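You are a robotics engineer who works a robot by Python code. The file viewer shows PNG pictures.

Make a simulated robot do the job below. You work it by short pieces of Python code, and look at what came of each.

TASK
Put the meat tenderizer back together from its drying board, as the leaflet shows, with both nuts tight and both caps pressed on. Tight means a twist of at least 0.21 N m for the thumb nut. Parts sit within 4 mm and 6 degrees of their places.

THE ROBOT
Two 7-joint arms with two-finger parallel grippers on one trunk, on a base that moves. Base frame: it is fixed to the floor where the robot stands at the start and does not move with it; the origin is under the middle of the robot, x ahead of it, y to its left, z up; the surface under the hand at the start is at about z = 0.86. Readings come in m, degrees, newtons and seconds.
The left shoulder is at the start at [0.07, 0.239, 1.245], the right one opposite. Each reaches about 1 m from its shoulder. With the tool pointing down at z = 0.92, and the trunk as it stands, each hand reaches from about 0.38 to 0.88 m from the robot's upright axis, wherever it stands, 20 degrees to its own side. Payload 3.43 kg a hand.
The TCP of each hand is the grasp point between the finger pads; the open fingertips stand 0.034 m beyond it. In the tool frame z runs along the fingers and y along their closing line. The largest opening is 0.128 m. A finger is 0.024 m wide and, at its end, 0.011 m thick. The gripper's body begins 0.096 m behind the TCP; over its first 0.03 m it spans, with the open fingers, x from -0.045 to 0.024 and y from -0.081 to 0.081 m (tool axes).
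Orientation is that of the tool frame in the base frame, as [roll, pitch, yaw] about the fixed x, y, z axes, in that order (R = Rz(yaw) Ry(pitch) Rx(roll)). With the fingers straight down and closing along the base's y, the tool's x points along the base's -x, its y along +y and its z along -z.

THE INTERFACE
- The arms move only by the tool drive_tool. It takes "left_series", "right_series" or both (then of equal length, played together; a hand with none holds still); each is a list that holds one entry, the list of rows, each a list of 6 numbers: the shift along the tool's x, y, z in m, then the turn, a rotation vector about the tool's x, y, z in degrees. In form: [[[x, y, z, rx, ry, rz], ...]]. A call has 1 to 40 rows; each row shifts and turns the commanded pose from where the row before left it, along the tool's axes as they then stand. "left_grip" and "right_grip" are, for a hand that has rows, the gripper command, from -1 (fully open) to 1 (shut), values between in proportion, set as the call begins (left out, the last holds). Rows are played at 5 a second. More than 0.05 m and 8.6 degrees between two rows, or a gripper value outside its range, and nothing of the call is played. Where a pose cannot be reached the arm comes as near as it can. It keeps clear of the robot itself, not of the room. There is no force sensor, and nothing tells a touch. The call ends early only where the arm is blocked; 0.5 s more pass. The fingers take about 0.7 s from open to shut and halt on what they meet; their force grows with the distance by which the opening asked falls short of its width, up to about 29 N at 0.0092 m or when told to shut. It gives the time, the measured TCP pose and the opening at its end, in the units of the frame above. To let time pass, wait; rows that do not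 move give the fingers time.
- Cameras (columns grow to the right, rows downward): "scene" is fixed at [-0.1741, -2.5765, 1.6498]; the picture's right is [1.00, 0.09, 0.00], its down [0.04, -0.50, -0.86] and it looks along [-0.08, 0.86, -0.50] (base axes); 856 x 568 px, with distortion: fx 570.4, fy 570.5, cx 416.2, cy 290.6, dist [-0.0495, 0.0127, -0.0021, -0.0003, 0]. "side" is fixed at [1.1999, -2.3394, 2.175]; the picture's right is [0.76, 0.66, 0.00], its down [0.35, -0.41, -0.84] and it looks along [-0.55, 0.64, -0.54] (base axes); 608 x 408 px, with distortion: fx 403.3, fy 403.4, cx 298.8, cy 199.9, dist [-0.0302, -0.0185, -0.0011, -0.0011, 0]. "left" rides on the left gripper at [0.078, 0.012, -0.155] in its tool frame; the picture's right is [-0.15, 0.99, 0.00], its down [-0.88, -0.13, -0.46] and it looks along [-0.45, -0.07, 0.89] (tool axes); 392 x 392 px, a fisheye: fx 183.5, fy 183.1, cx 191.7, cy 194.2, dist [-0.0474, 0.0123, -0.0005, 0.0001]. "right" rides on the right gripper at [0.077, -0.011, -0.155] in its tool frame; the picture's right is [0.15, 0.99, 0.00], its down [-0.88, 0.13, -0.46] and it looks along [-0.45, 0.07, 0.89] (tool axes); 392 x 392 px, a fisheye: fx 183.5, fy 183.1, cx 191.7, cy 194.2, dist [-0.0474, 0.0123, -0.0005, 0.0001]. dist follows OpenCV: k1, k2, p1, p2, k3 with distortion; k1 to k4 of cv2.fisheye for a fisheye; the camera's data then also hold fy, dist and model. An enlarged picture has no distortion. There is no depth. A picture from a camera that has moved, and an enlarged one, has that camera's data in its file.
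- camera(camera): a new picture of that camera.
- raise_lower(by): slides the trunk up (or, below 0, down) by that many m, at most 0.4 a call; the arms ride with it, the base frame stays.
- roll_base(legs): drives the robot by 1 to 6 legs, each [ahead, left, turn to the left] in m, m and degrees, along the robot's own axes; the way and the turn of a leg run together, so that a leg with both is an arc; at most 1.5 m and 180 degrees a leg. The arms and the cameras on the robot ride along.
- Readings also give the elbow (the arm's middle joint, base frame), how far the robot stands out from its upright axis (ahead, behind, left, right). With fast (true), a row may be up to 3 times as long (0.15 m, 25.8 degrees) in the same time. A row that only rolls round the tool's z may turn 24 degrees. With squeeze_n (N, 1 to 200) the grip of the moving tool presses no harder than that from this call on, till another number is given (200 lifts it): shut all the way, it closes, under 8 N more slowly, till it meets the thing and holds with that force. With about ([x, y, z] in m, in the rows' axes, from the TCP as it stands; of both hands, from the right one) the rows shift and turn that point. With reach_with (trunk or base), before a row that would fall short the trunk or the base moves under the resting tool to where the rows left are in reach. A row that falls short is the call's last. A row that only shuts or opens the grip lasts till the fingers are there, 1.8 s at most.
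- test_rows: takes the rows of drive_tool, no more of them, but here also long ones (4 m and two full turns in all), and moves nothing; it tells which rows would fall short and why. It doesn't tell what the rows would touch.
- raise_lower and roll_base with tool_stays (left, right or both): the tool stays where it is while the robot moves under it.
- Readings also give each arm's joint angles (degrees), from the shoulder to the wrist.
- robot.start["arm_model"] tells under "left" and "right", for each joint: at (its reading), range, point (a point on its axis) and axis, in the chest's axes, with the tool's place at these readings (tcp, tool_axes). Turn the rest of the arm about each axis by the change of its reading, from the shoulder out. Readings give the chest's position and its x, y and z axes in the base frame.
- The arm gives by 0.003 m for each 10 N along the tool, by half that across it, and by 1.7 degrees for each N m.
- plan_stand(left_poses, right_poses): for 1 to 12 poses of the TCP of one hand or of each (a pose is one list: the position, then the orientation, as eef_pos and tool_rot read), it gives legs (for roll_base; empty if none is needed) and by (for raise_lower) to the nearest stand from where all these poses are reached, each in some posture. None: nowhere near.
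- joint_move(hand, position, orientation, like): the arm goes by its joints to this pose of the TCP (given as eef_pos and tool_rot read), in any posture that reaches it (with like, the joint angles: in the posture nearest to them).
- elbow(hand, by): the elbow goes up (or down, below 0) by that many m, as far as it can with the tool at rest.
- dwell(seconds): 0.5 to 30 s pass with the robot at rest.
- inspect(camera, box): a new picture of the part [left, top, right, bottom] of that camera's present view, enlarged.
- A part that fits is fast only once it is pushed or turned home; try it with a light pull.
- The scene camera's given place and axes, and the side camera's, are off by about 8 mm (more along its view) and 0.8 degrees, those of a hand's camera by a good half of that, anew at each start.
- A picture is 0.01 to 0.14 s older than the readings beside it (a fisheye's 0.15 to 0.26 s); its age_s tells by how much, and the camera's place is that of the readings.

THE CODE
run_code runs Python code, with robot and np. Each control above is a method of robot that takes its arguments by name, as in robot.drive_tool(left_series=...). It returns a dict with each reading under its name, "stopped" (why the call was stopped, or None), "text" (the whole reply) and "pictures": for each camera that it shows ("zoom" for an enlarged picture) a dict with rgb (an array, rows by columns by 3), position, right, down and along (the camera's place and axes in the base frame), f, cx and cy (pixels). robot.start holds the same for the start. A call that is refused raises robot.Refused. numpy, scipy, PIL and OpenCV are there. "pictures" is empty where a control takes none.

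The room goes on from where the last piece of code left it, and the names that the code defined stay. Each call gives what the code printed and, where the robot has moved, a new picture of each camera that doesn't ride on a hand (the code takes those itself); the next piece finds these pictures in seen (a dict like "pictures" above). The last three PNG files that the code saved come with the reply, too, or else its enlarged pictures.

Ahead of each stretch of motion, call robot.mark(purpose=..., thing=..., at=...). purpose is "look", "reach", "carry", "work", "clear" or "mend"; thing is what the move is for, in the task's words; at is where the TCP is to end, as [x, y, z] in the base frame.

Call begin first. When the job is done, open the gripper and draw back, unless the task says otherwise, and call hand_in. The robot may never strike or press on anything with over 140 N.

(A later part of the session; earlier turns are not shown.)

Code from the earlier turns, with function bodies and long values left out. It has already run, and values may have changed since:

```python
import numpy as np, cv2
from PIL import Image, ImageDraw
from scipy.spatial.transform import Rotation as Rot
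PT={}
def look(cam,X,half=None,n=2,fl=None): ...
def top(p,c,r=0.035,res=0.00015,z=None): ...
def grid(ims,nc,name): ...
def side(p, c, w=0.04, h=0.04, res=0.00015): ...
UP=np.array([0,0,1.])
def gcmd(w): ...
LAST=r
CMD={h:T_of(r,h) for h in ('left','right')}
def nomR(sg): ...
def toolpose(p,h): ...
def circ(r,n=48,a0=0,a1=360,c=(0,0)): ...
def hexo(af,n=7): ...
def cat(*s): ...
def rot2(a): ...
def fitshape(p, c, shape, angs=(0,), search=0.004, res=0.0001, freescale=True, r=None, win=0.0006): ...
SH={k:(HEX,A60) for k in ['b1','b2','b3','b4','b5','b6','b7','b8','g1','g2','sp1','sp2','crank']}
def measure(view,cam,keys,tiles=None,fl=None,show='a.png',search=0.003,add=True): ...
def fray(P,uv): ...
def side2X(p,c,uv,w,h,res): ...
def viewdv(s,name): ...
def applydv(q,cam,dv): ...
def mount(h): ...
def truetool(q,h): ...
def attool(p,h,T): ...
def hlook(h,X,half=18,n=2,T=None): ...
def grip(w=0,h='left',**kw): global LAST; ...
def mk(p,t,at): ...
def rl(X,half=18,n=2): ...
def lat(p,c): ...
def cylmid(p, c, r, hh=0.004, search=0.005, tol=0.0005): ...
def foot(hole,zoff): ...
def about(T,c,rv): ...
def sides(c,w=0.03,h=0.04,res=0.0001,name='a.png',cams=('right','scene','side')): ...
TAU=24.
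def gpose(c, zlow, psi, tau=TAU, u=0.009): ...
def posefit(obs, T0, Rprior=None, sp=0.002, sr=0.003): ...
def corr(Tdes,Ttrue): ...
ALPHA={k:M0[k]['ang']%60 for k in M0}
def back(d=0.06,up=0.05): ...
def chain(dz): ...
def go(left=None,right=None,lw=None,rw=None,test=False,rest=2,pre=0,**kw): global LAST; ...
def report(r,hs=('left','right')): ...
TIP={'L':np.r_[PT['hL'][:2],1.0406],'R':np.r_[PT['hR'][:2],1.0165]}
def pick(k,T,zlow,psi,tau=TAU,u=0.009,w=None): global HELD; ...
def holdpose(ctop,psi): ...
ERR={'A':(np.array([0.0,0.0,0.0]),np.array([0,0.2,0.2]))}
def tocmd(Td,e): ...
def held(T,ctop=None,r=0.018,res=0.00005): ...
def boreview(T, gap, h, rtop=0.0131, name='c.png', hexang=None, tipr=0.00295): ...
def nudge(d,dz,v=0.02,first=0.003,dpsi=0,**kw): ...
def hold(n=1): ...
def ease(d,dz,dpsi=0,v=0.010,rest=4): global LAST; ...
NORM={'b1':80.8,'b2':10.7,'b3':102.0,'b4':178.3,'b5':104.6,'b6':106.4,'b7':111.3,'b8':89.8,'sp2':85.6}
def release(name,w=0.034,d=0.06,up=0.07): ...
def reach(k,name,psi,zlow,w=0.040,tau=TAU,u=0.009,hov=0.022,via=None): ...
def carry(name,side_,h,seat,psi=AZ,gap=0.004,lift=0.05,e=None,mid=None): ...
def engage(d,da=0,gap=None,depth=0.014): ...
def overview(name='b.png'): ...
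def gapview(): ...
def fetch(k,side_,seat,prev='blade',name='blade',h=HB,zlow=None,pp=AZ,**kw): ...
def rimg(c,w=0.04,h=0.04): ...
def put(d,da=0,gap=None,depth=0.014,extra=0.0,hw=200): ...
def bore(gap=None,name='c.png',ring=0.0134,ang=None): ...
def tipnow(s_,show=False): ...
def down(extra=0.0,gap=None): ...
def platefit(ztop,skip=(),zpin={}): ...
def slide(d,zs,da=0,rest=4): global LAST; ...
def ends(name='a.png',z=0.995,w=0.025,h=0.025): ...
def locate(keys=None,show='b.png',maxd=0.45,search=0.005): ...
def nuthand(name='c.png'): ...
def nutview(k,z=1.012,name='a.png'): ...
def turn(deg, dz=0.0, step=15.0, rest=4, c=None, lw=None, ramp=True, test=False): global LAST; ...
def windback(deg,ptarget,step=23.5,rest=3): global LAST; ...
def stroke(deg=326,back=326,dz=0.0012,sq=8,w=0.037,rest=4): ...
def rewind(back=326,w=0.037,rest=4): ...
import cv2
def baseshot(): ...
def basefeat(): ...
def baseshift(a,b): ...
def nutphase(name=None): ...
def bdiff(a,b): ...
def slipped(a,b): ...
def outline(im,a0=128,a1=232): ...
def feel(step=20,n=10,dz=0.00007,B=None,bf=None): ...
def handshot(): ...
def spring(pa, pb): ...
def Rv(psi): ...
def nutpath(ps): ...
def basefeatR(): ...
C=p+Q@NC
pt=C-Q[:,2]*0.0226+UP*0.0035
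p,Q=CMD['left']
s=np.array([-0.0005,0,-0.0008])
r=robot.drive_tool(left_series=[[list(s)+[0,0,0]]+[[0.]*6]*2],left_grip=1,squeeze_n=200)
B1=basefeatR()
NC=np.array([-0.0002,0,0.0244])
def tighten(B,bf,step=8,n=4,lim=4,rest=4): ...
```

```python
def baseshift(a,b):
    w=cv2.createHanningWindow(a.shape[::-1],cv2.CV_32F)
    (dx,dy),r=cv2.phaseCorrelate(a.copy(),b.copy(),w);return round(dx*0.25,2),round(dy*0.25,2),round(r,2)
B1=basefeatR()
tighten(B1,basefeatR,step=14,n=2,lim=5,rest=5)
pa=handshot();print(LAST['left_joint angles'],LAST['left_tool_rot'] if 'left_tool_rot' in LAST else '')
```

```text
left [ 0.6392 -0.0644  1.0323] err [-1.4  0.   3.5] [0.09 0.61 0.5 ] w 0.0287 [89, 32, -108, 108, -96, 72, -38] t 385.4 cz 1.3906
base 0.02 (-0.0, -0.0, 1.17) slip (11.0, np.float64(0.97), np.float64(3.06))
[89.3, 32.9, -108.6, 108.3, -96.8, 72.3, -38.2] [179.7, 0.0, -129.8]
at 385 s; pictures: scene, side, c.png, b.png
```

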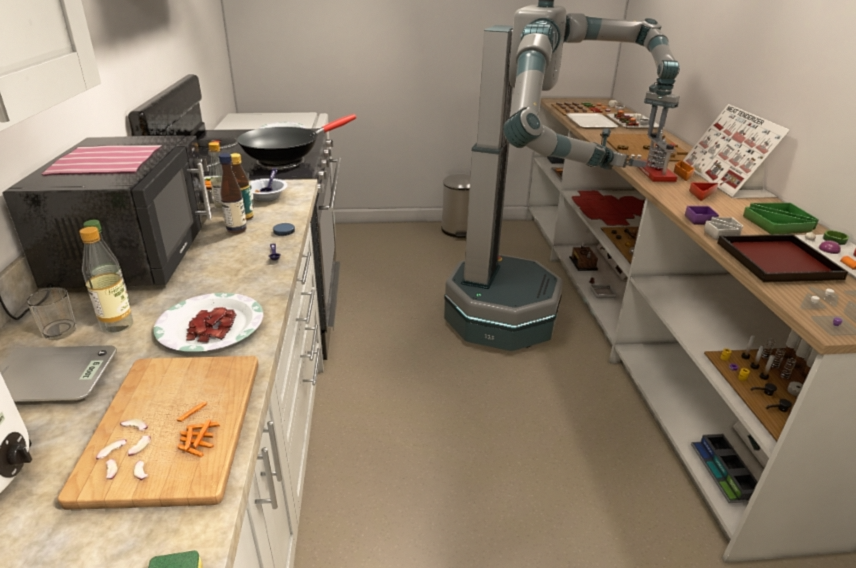

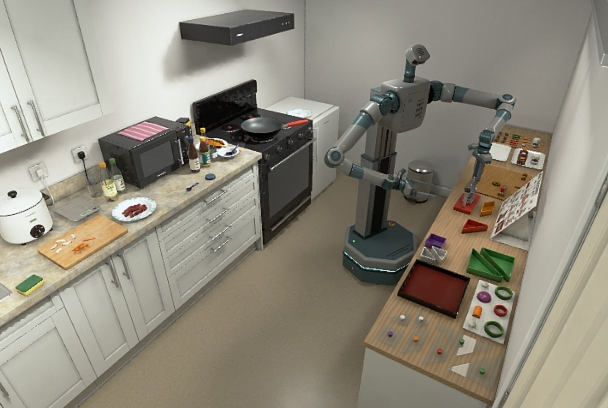

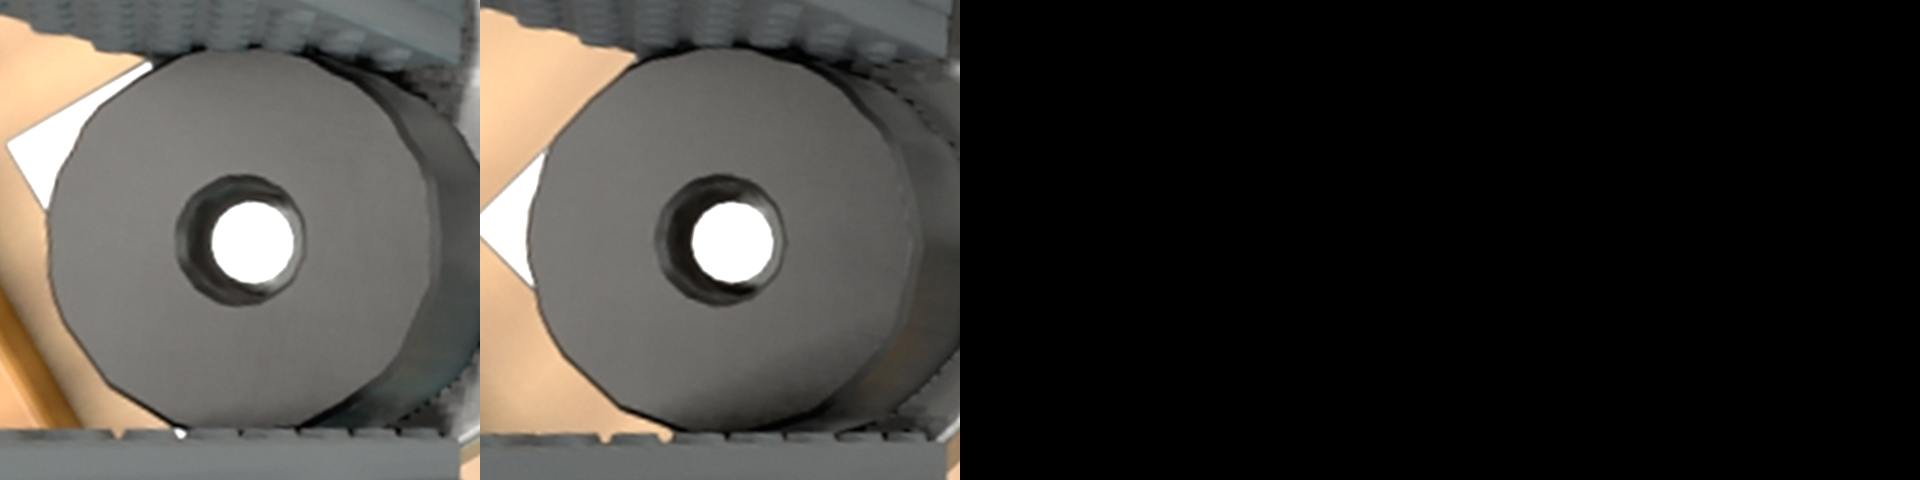

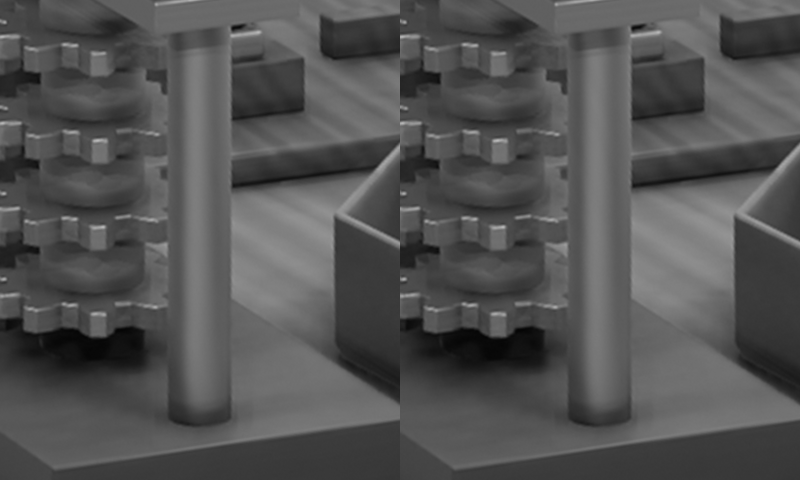

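```python
tighten(B1,basefeatR,step=30,n=1,lim=50,rest=5)
pa=handshot();print(LAST['left_joint angles'],LAST['left_tool_rot'])
```

```text
left [ 0.6394 -0.0634  1.0339] err [-1.2  0.9  5.1] [0.12 0.35 0.6 ] w 0.0271 [89, 32, -109, 108, -96, 72, -67] t 386.9 cz 1.3901
base 0.023 (-0.01, -0.0, 1.18) slip (25.0, np.float64(1.38), np.float64(2.48))
[89.8, 32.8, -109.1, 108.5, -96.7, 72.0, -67.8] [179.8, 0.1, -159.7]
at 387 s; pictures: scene, side, c.png, b.png
```

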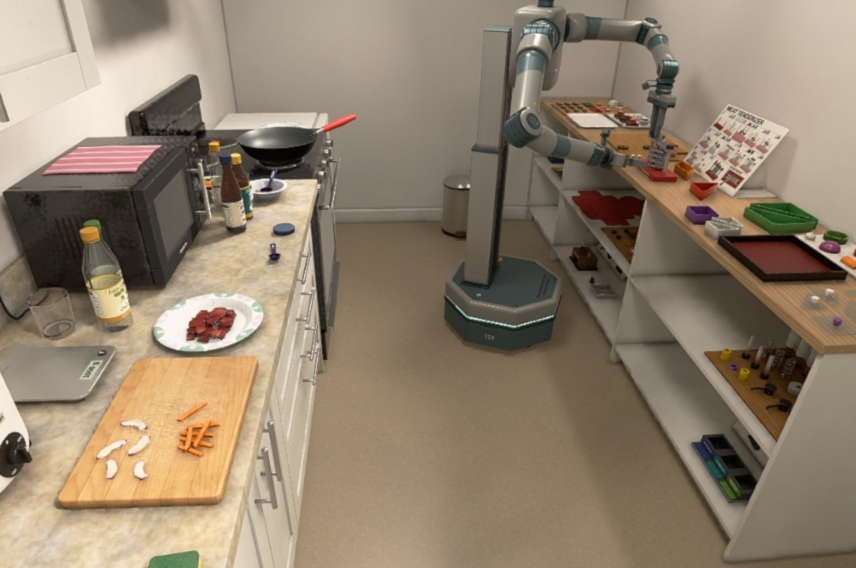

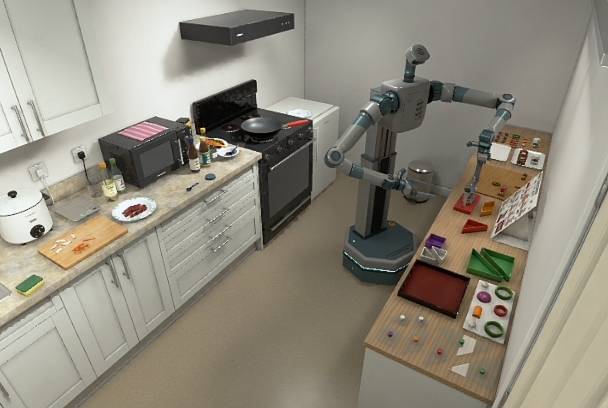

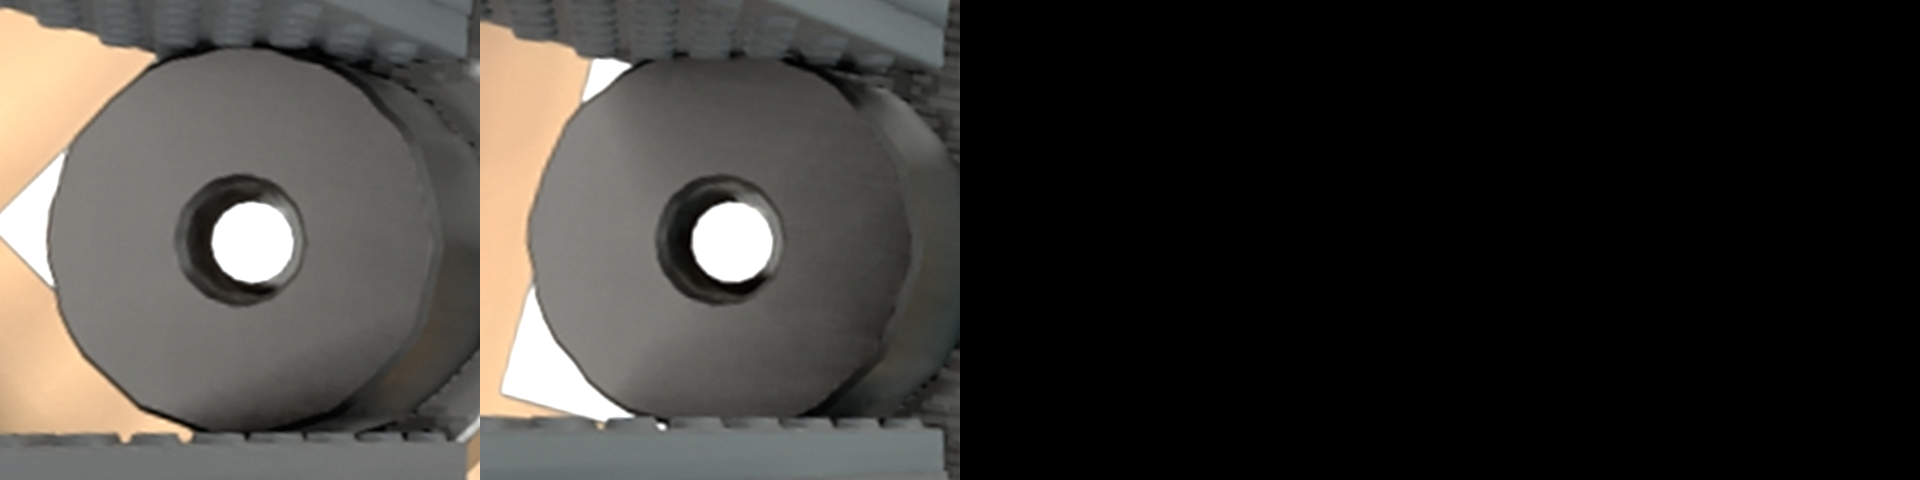

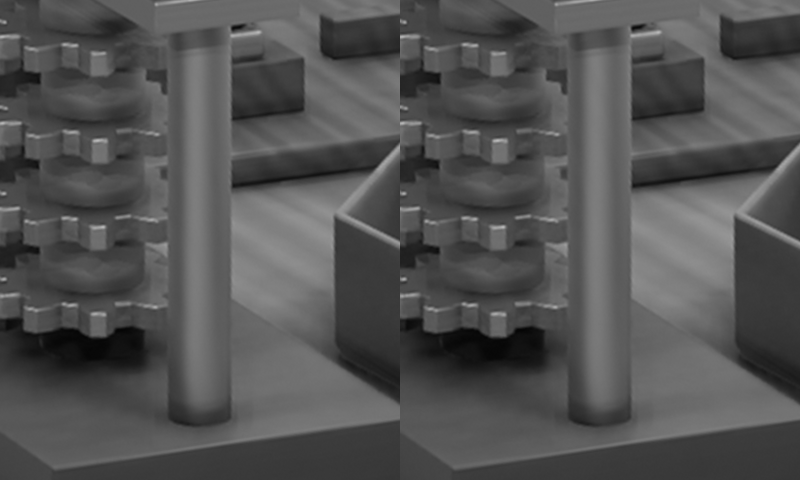

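```python
tighten(B1,basefeatR,step=12,n=1,lim=50,rest=6)
pa=handshot();print(LAST['left_joint angles'],LAST['left_tool_rot'],pa['age_s'])
mk('clear','thumb nut',CMD['left'][0]+[0,0,0.06])
r=robot.drive_tool(left_series=[[[0.]*6]*4],left_grip=gcmd(0.042));LAST=r;report(r,{'left':1});print(LAST['left_joint angles'],LAST['left_tool_rot'])
pb=handshot();print(spring(pa,pb))
```

```text
left [ 0.6395 -0.0632  1.0339] err [-1.1  1.1  5.1] [0.21 0.32 0.9 ] w 0.027 [90, 32, -109, 108, -96, 71, -79] t 388.4 cz 1.3901
base 0.023 (-0.0, 0.0, 1.17) slip (0.5, np.float64(0.49), np.float64(0.5))
[90.0, 32.7, -109.4, 108.4, -96.4, 71.9, -79.7] [179.7, 0.1, -171.4] 0.221
left [ 0.6396 -0.0639  1.0348] err [-1.   0.4  6. ] [-0.31  0.45  0.5 ] w 0.0421 [91, 32, -111, 108, -95, 70, -80] t 390.5 cz 1.3914
[91.3, 32.6, -111.0, 108.6, -95.8, 70.2, -80.1] [-179.8, -0.1, -171.8]
(np.float64(-0.004), array([0.03, 0.04]), 71, 333)
at 390 s; pictures: scene, side, c.png, b.png
```

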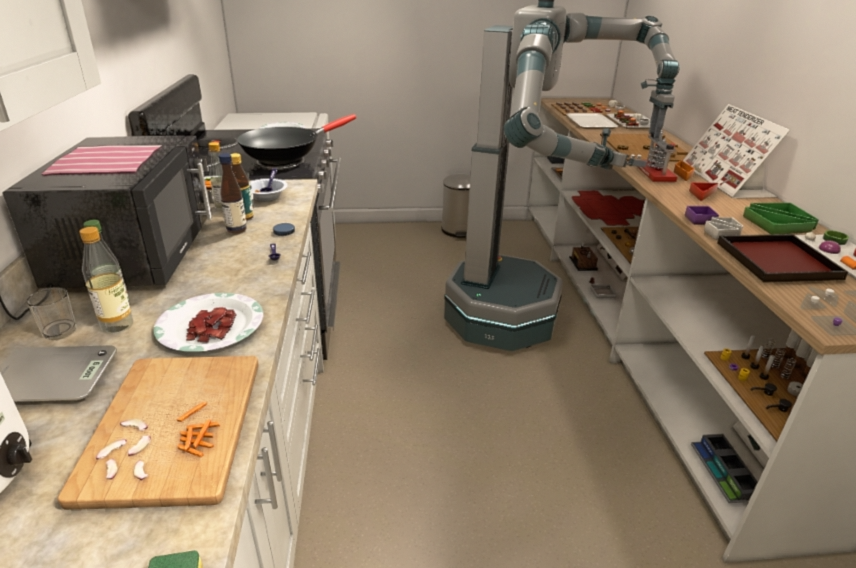

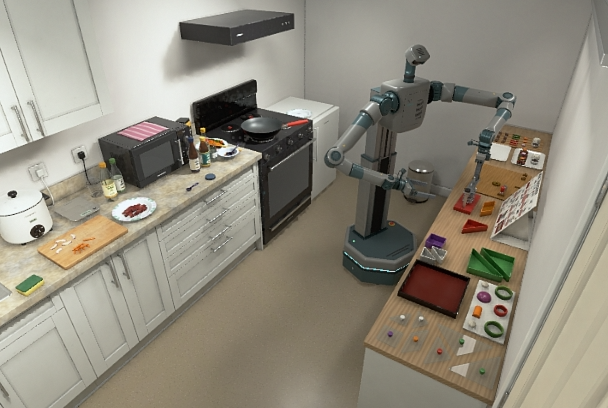

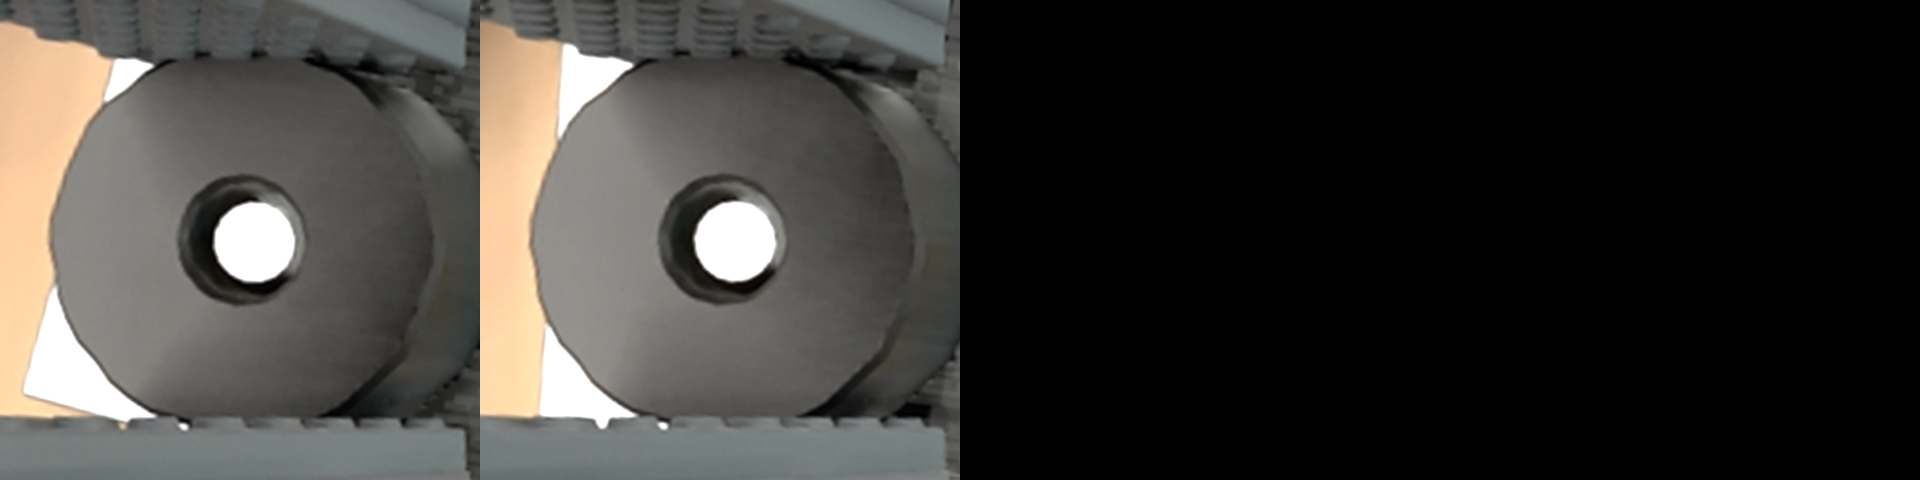

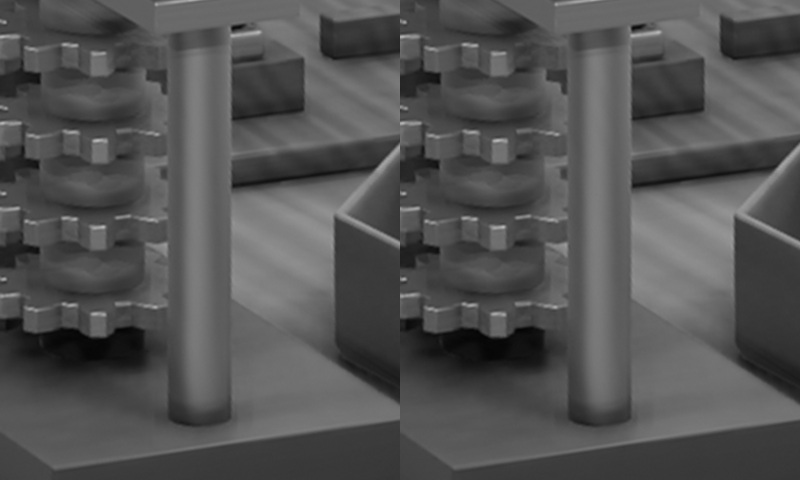

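```python
def spring(pa,pb):
    ga,gb=[cv2.cvtColor(cv2.resize(p['rgb'],None,fx=3,fy=3,interpolation=cv2.INTER_CUBIC),cv2.COLOR_RGB2GRAY) for p in (pa,pb)]
    gb=np.clip(gb.astype(float)*ga.mean()/gb.mean(),0,255).astype(np.uint8)
    m=np.zeros_like(ga);cv2.circle(m,(575,582),545,255,-1);m[222*3:]=0;m[165*3:,130*3:250*3]=0
    a=cv2.goodFeaturesToTrack(ga,300,0.01,12,blockSize=9,mask=m)
    b,st,e=cv2.calcOpticalFlowPyrLK(ga,gb,a,None,winSize=(31,31),maxLevel=2);ok=st[:,0]==1
    K=np.array([[183.5,0,191.7],[0,183.1,194.2],[0,0,1.]]);D=np.array([-0.0474,0.0123,-0.0005,0.0001])
    M=np.array([[-0.15,0.99,0],[-0.88,-0.13,-0.46],[-0.45,-0.07,0.89]]);u,_,v=np.linalg.svd(M);M=u@v
    def dirs(x):
        x=((x[ok].astype(float)+0.5)/3-0.5);n=cv2.fisheye.undistortPoints(x,K,D)[:,0];d=np.c_[n,np.ones(len(n))];return (d/np.linalg.norm(d,axis=1)[:,None])@M
    da,db=dirs(a),dirs(b);o=np.array([0.078,0.012,-0.155])
    Xa=o+da*np.minimum(0.335/np.maximum(da[:,2],0.05),1.0)[:,None]
    from scipy.optimize import least_squares
    def res(x):
        Y=Rot.from_rotvec(x[:3]).inv().apply(Xa-x[3:])-o;Y/=np.linalg.norm(Y,axis=1)[:,None];return np.r_[(Y-db).ravel()*183,x[3:]*300]
    s=least_squares(res,np.zeros(6),loss='cauchy',f_scale=0.1)
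    return np.degrees(s.x[:3]).round(3),(s.x[3:]*1e3).round(2),len(da),np.median(np.abs(s.fun)).round(3)
print(spring(pa,pb))
```

```text
(array([0.403, 0.196, 0.582]), array([-0.66, -0.13,  0.69]), 205, np.float64(0.088))
at 390 s; pictures: none, as the robot has not moved
```

```python
print(TAU,SH['g1'][1] if 'g1' in SH else None,ALPHA)
ZG=0.8708;UG=0.0105;NORM.update(g1=30.0,g2=42.0)
ppL=-70.0;psi1=ppL+30.0-35.0
p0,Q0=CMD['left']
Pg,Qg=tocmd(gpose(PT['g1'],ZG,psi1,24,UG),ERR['B'])
from scipy.spatial.transform import Slerp
def mix(A,B,s): return Slerp([0,1],Rot.from_matrix([A,B]))(s).as_matrix()
via=[(p0+UP*0.03,Q0,0.12,0.014),(np.array([0.61,0.06,1.04]),mix(Q0,Qg,0.5),0.2,0.04)]
go(left=via+[(Pg+UP*0.072,Qg,0.22,0.04),(Pg+UP*0.022,Qg,0.1),(Pg,Qg,0.05)],test=True)
T=reach('g1','gear',psi1,ZG,w=0.064,tau=24,u=UG,via=via)
ends()
```

```text
24.0 [ 0.  3.  6.  9. 12. 15. 18. 21. 24. 27. 30. 33. 36. 39. 42. 45. 48. 51. 54. 57.] {'b1': np.float64(20.721956629105655), 'b2': np.float64(10.653693919881723), 'b3': np.float64(42.02917927292726), 'b4': np.float64(58.405175180797855), 'b5': np.float64(44.829279759787255), 'b6': np.float64(46.30120327356912), 'b7': np.float64(51.40706215011319), 'g1': np.float64(29.794426986876793), 'g2': np.float64(42.00200822407267), 'sp1': np.float64(52.69771832081718), 'sp2': np.float64(25.409274148890475), 'crank': np.float64(35.08639327097631), 'ph1': np.float64(1.2450390691322725e-12), 'ph2': np.float64(59.99999999999997), 'ph3': np.float64(1.2052536709250252e-12), 'ph4': np.float64(4.2046150652672e-13), 'nutA': np.float64(7.538720204561065e-13), 'nutB': np.float64(8.062686086658318e-14), 'b8': 29.8}
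20 rows every row is in reach
18 rows left [0.5813 0.1854 0.9311] err [-1.9 -0.1  4.4] [-0.2   0.17  0.28] w 0.064 [68, 76, -109, 118, -110, 34, -13] t 395.6 cz 1.3939
locate ['g1', 'g2', 'crank'] true-cmd [-2.3   1.69  4.29] [-0.32  0.15  0.34] sd [0.15 0.15 0.36] max 0.6 | read [-1.4  0.7  4.7]
at 396 s; pictures: scene, side, b.png, a.png
```

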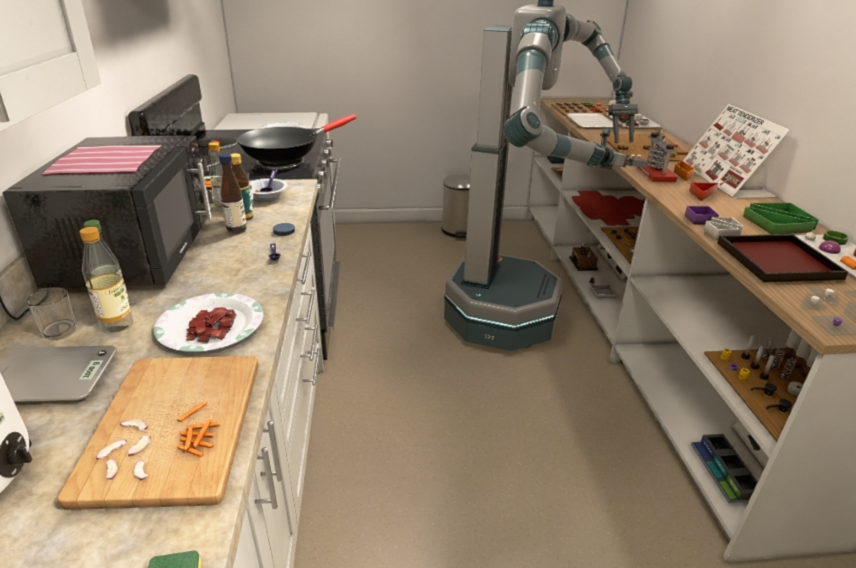

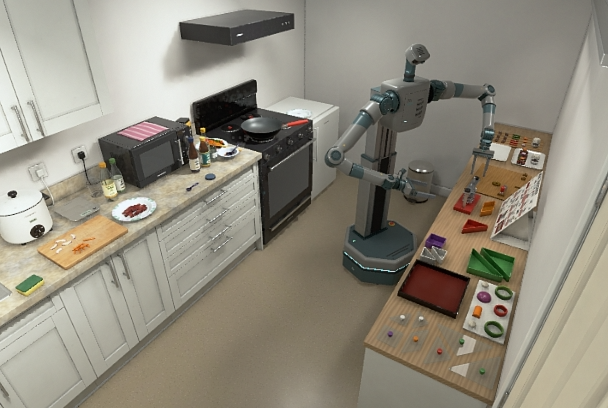

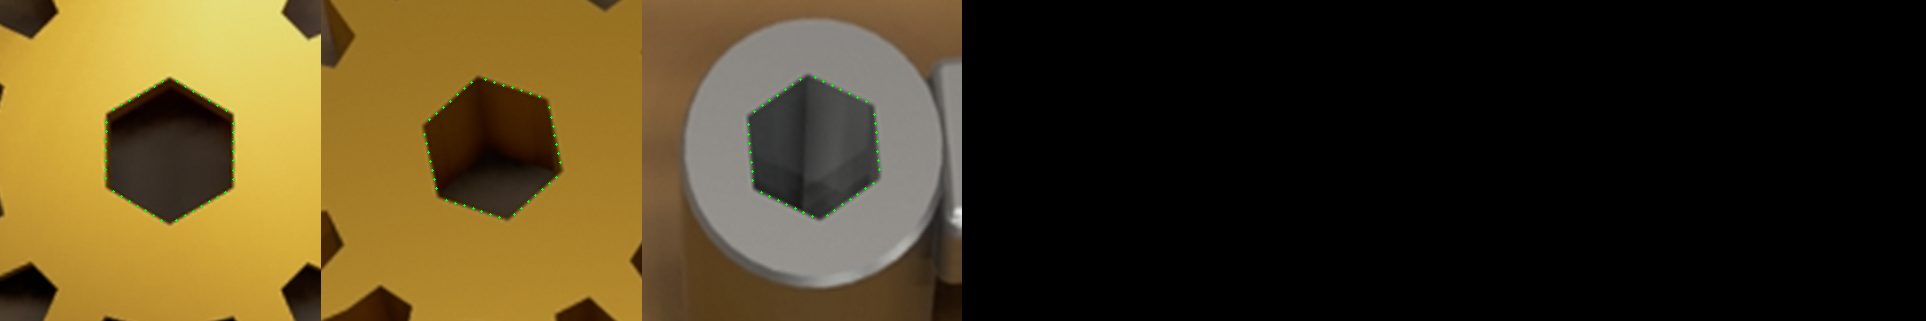

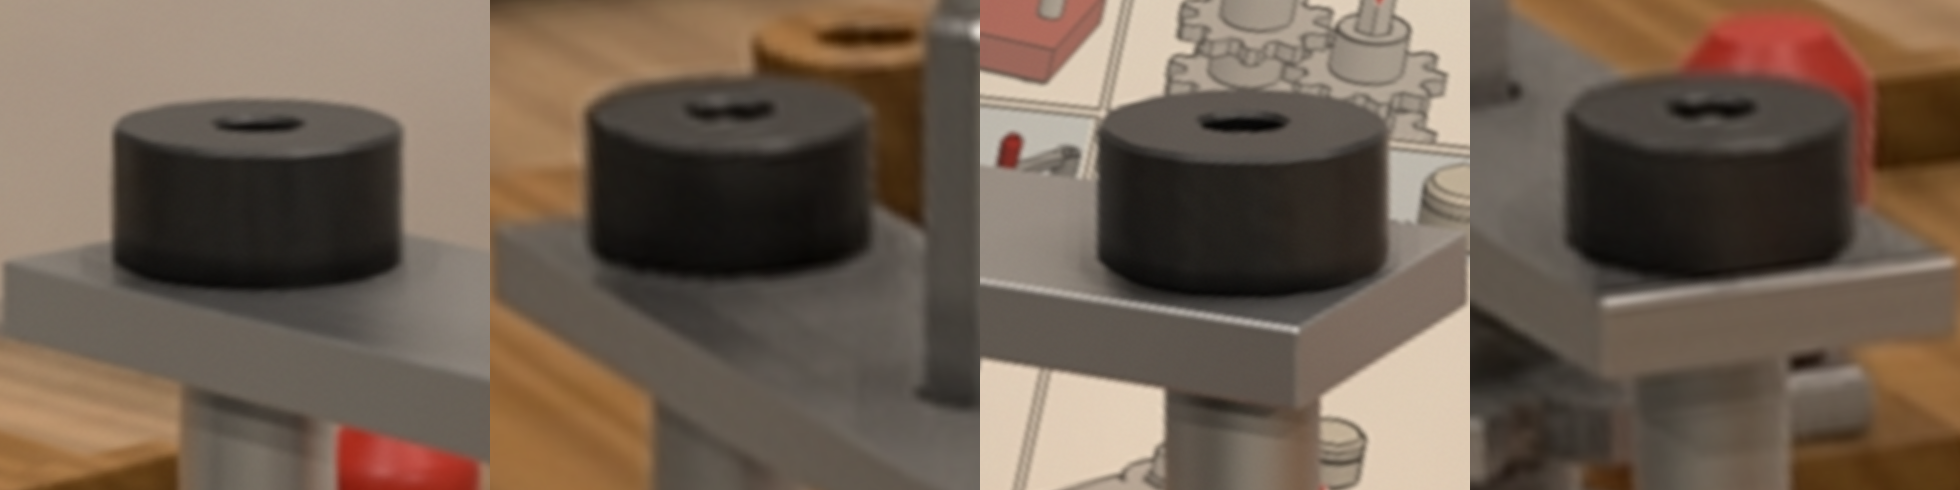

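```python
ims=[]
for k in ('g1','g2'):
    p=hlook('left',PT[k],34,2,T=T);ims.append(top(p,PT[k],0.04,0.0001))
grid(ims,2,'a.png')
p=hlook('left',PT['crank']+[0.003,-0.045,0.01],40,2,T=T);Image.fromarray(p['rgb']).resize((900,900)).save('c.png')
```

```text
at 396 s; pictures: a.png, c.png
```

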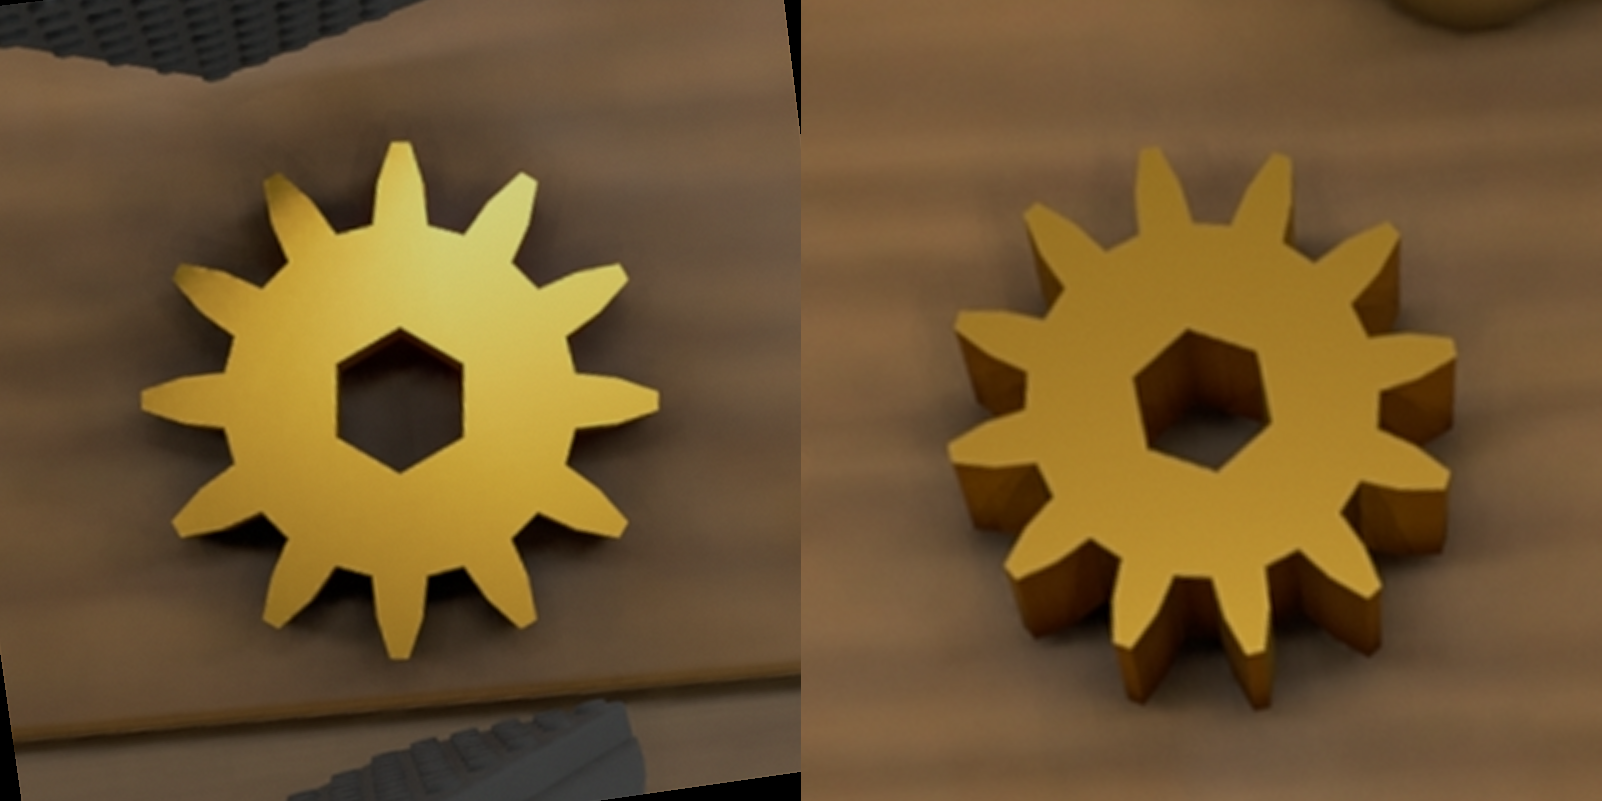

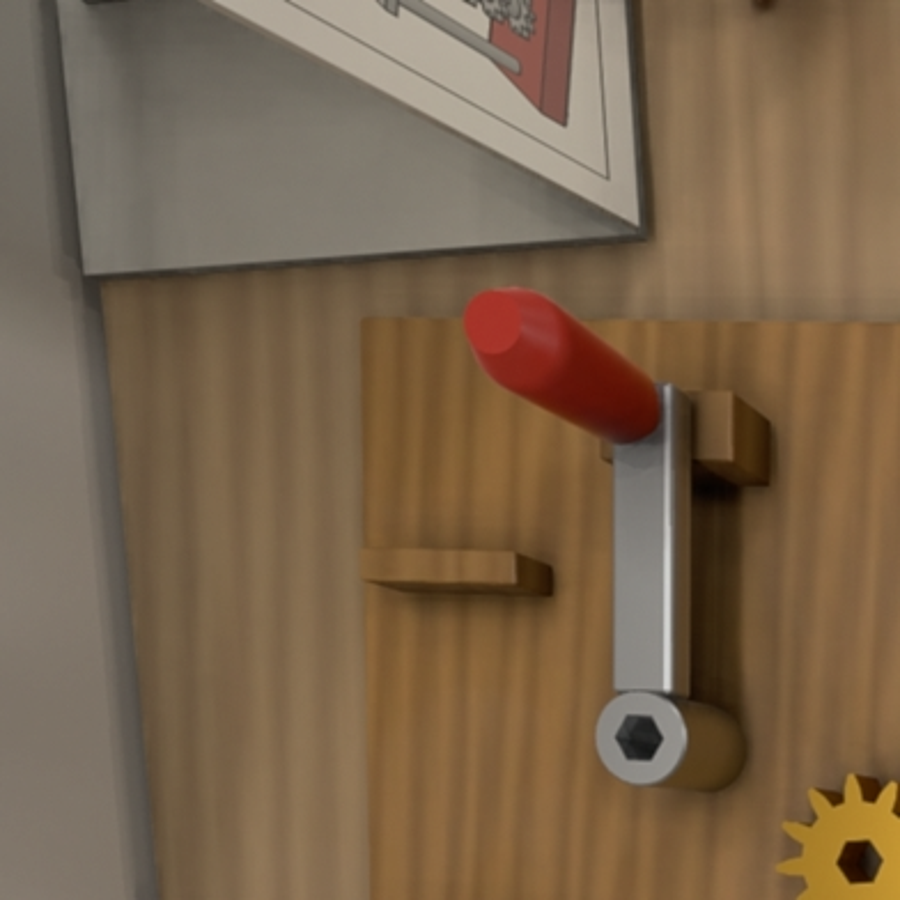

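```python
pick('g1',T,ZG,psi1,24,UG)
w=LAST['left_gripper_width'];assert 0.046<w<0.0515,w
HG=0.0124
eL=(np.array([0.0003,0.0,0.004]),np.array([-0.1,0.35,0.3]))
carry('gear','L',HG,0.9945,psi=ppL,e=eL)
d,da=bore(ring=0);gapview();print(d,da)
```

```text
3 rows left [0.5812 0.1842 0.9054] err [-2.5  0.1  2.9] [-0.28 -0.02  0.32] w 0.064 [69, 74, -113, 116, -113, 31, -11] t 396.6 cz 1.3903
grip 0.0495 None 397.6
14 rows left [ 0.6447 -0.1163  1.0823] err [1.6 1.3 4. ] [-0.41  0.33  0.16] w 0.0495 [85, 40, -99, 118, -110, 58, 27] t 402.3 cz 1.3902
 | bore [-0.14  0.79] ang 34.5 sc 1.004 inl 0.98
tip-bore [ 0.09 -1.74] sc 0.997 inl 0.52 | hex-bore [-0.1  -1.18] ang 35.0 inl 0.52
[-0.0001 -0.0012] 0.467816504540707
at 402 s; pictures: scene, side, c.png, a.png
```

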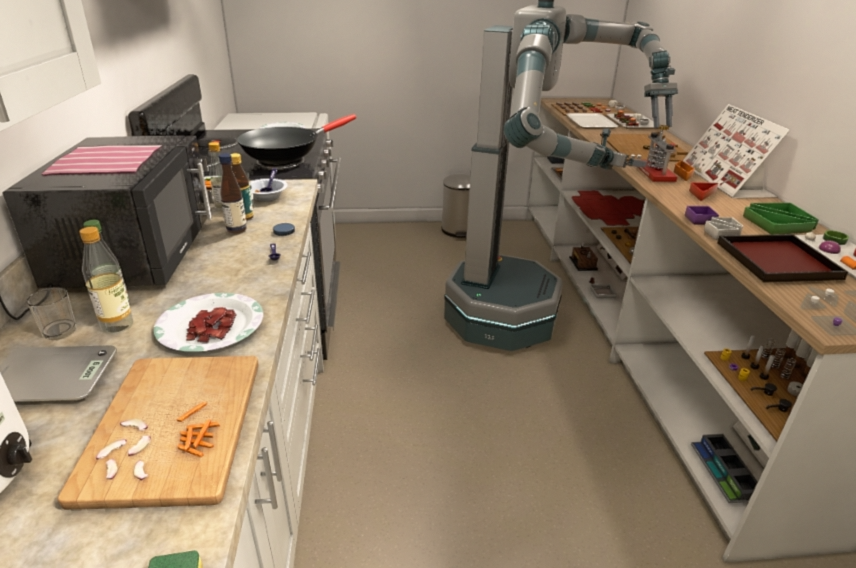

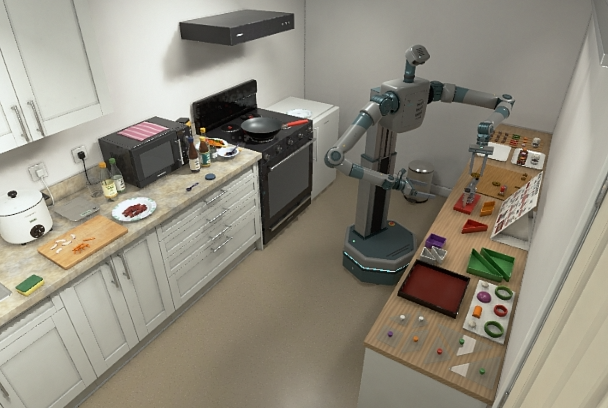

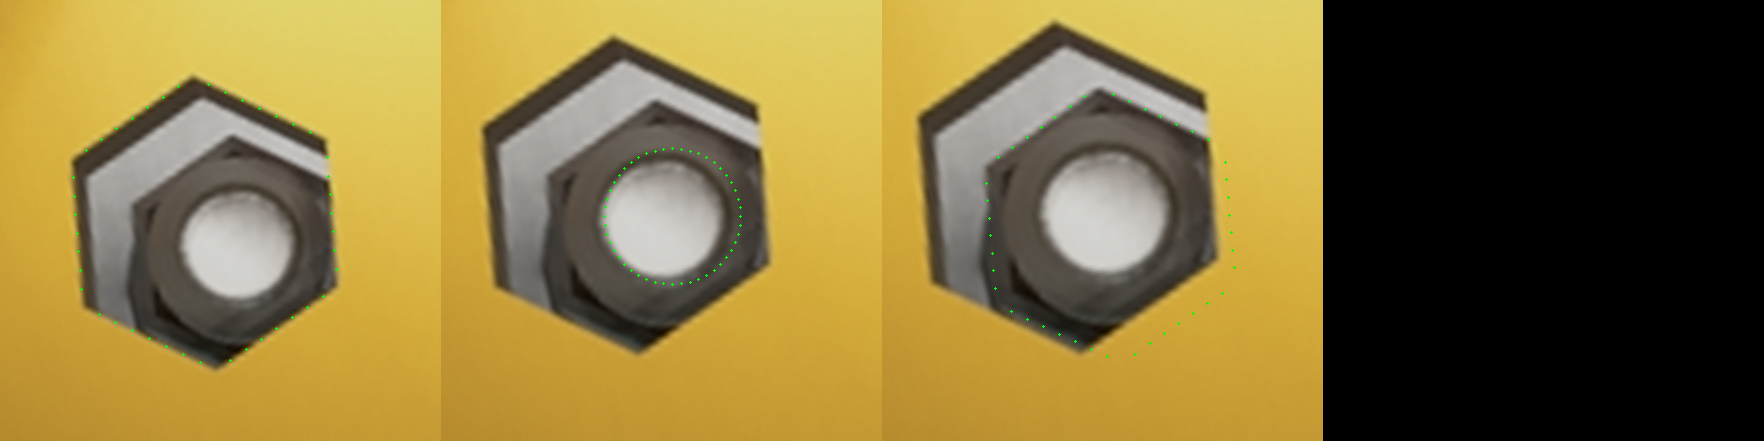

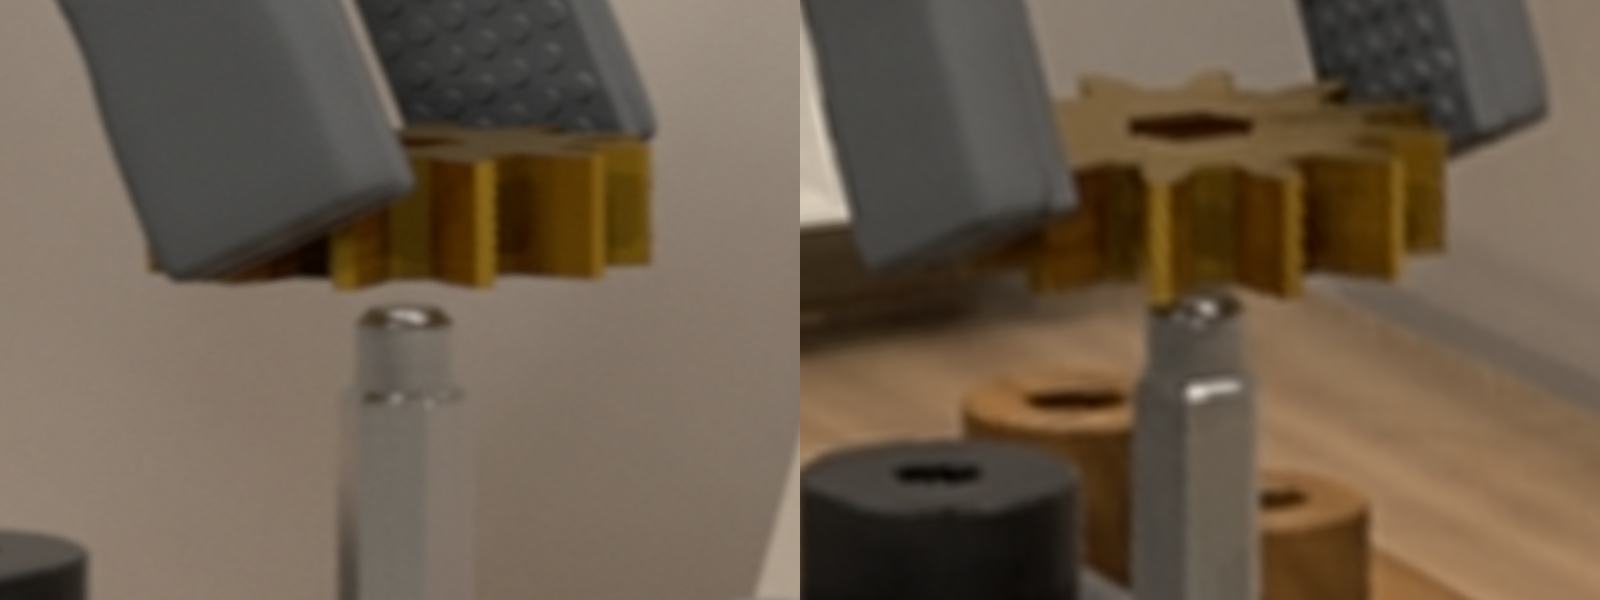

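```python
put(np.array([0.0,-0.00115]),0.4,gap=0.0042,extra=0.0003)
```

```text
left [ 0.643  -0.1178  1.0641] err [0.  0.9 4. ] [-0.42  0.33  0.26] w 0.0495 [84, 39, -100, 117, -112, 57, 28] t 404.5 cz 1.3902
sank 20.8 of 18.2 mm, match 0.84
5 rows left [ 0.6427 -0.118   1.0322] err [-0.3  0.7  3.7] [-0.42  0.33  0.26] w 0.0495 [80, 39, -100, 115, -115, 56, 28] t 406.2 cz 1.3902
at 406 s; pictures: scene, side, a.png
```

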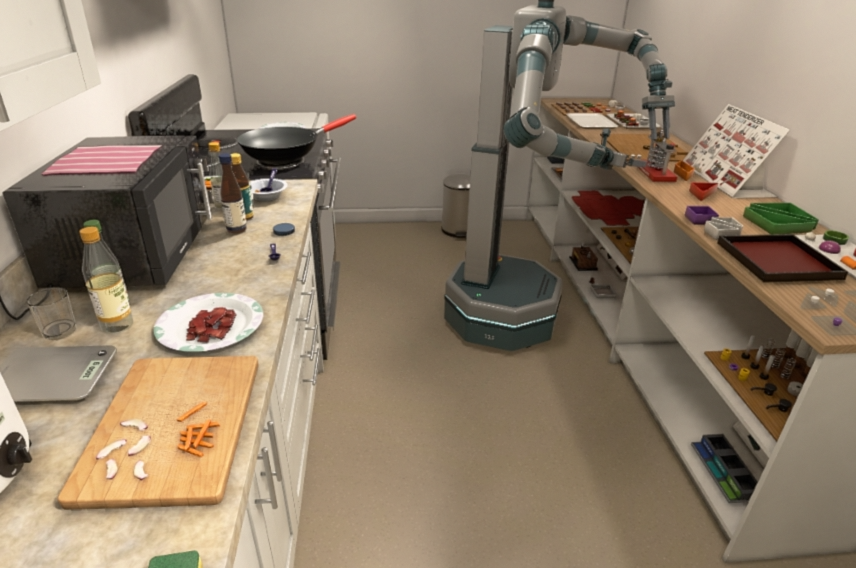

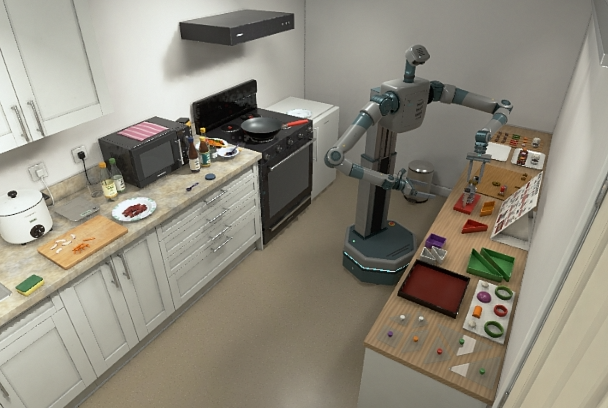

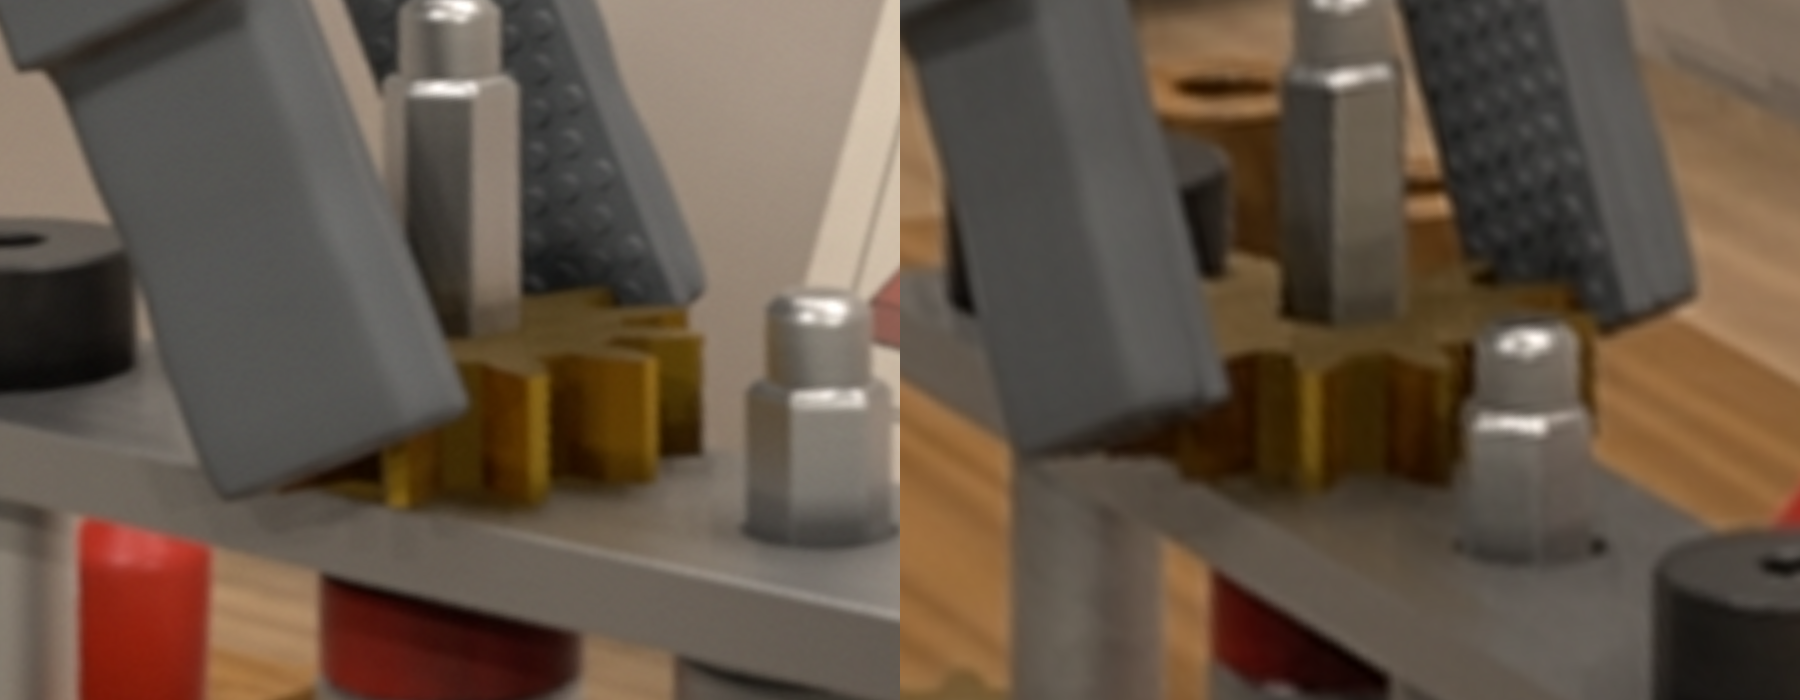

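```python
release('gear',w=0.062,d=0.045,up=0.06)
ppR=-85.0;psi2=ppR+42.0-50.0
p0,Q0=CMD['left'];Pg,Qg=tocmd(gpose(PT['g2'],ZG,psi2,24,UG),ERR['B'])
via=[(np.array([0.66,0.07,1.06]),mix(Q0,Qg,0.5),0.22,0.05)]
go(left=via+[(Pg+UP*0.072,Qg,0.22,0.04),(Pg+UP*0.022,Qg,0.1),(Pg,Qg,0.05)],test=True)
T=reach('g2','gear',psi2,ZG,w=0.061,tau=24,u=UG,via=via)
sides(TIP['L']*[1,1,0]+[0.002,-0.02,1.005],0.055,0.04,0.00012,cams=('right','scene'))
```

```text
grip 0.0618 None 406.8
5 rows left [ 0.6271 -0.0747  1.0936] err [-0.5  1.7  5.1] [-0.42  0.33  0.36] w 0.0618 [86, 46, -99, 123, -110, 59, 27] t 408.3 cz 1.3911
14 rows every row is in reach
12 rows left [0.7095 0.2043 0.9294] err [-2.   2.4  2.7] [-0.25  0.35  0.4 ] w 0.0618 [71, 66, -103, 90, -73, 46, -65] t 412.0 cz 1.3914
locate ['g2', 'crank'] true-cmd [-1.56  2.87  2.58] [-0.28  0.34  0.32] sd [0.16 0.13 0.52] max 0.4 | read [-1.1  2.4  2.7]
at 412 s; pictures: scene, side, b.png, a.png
```

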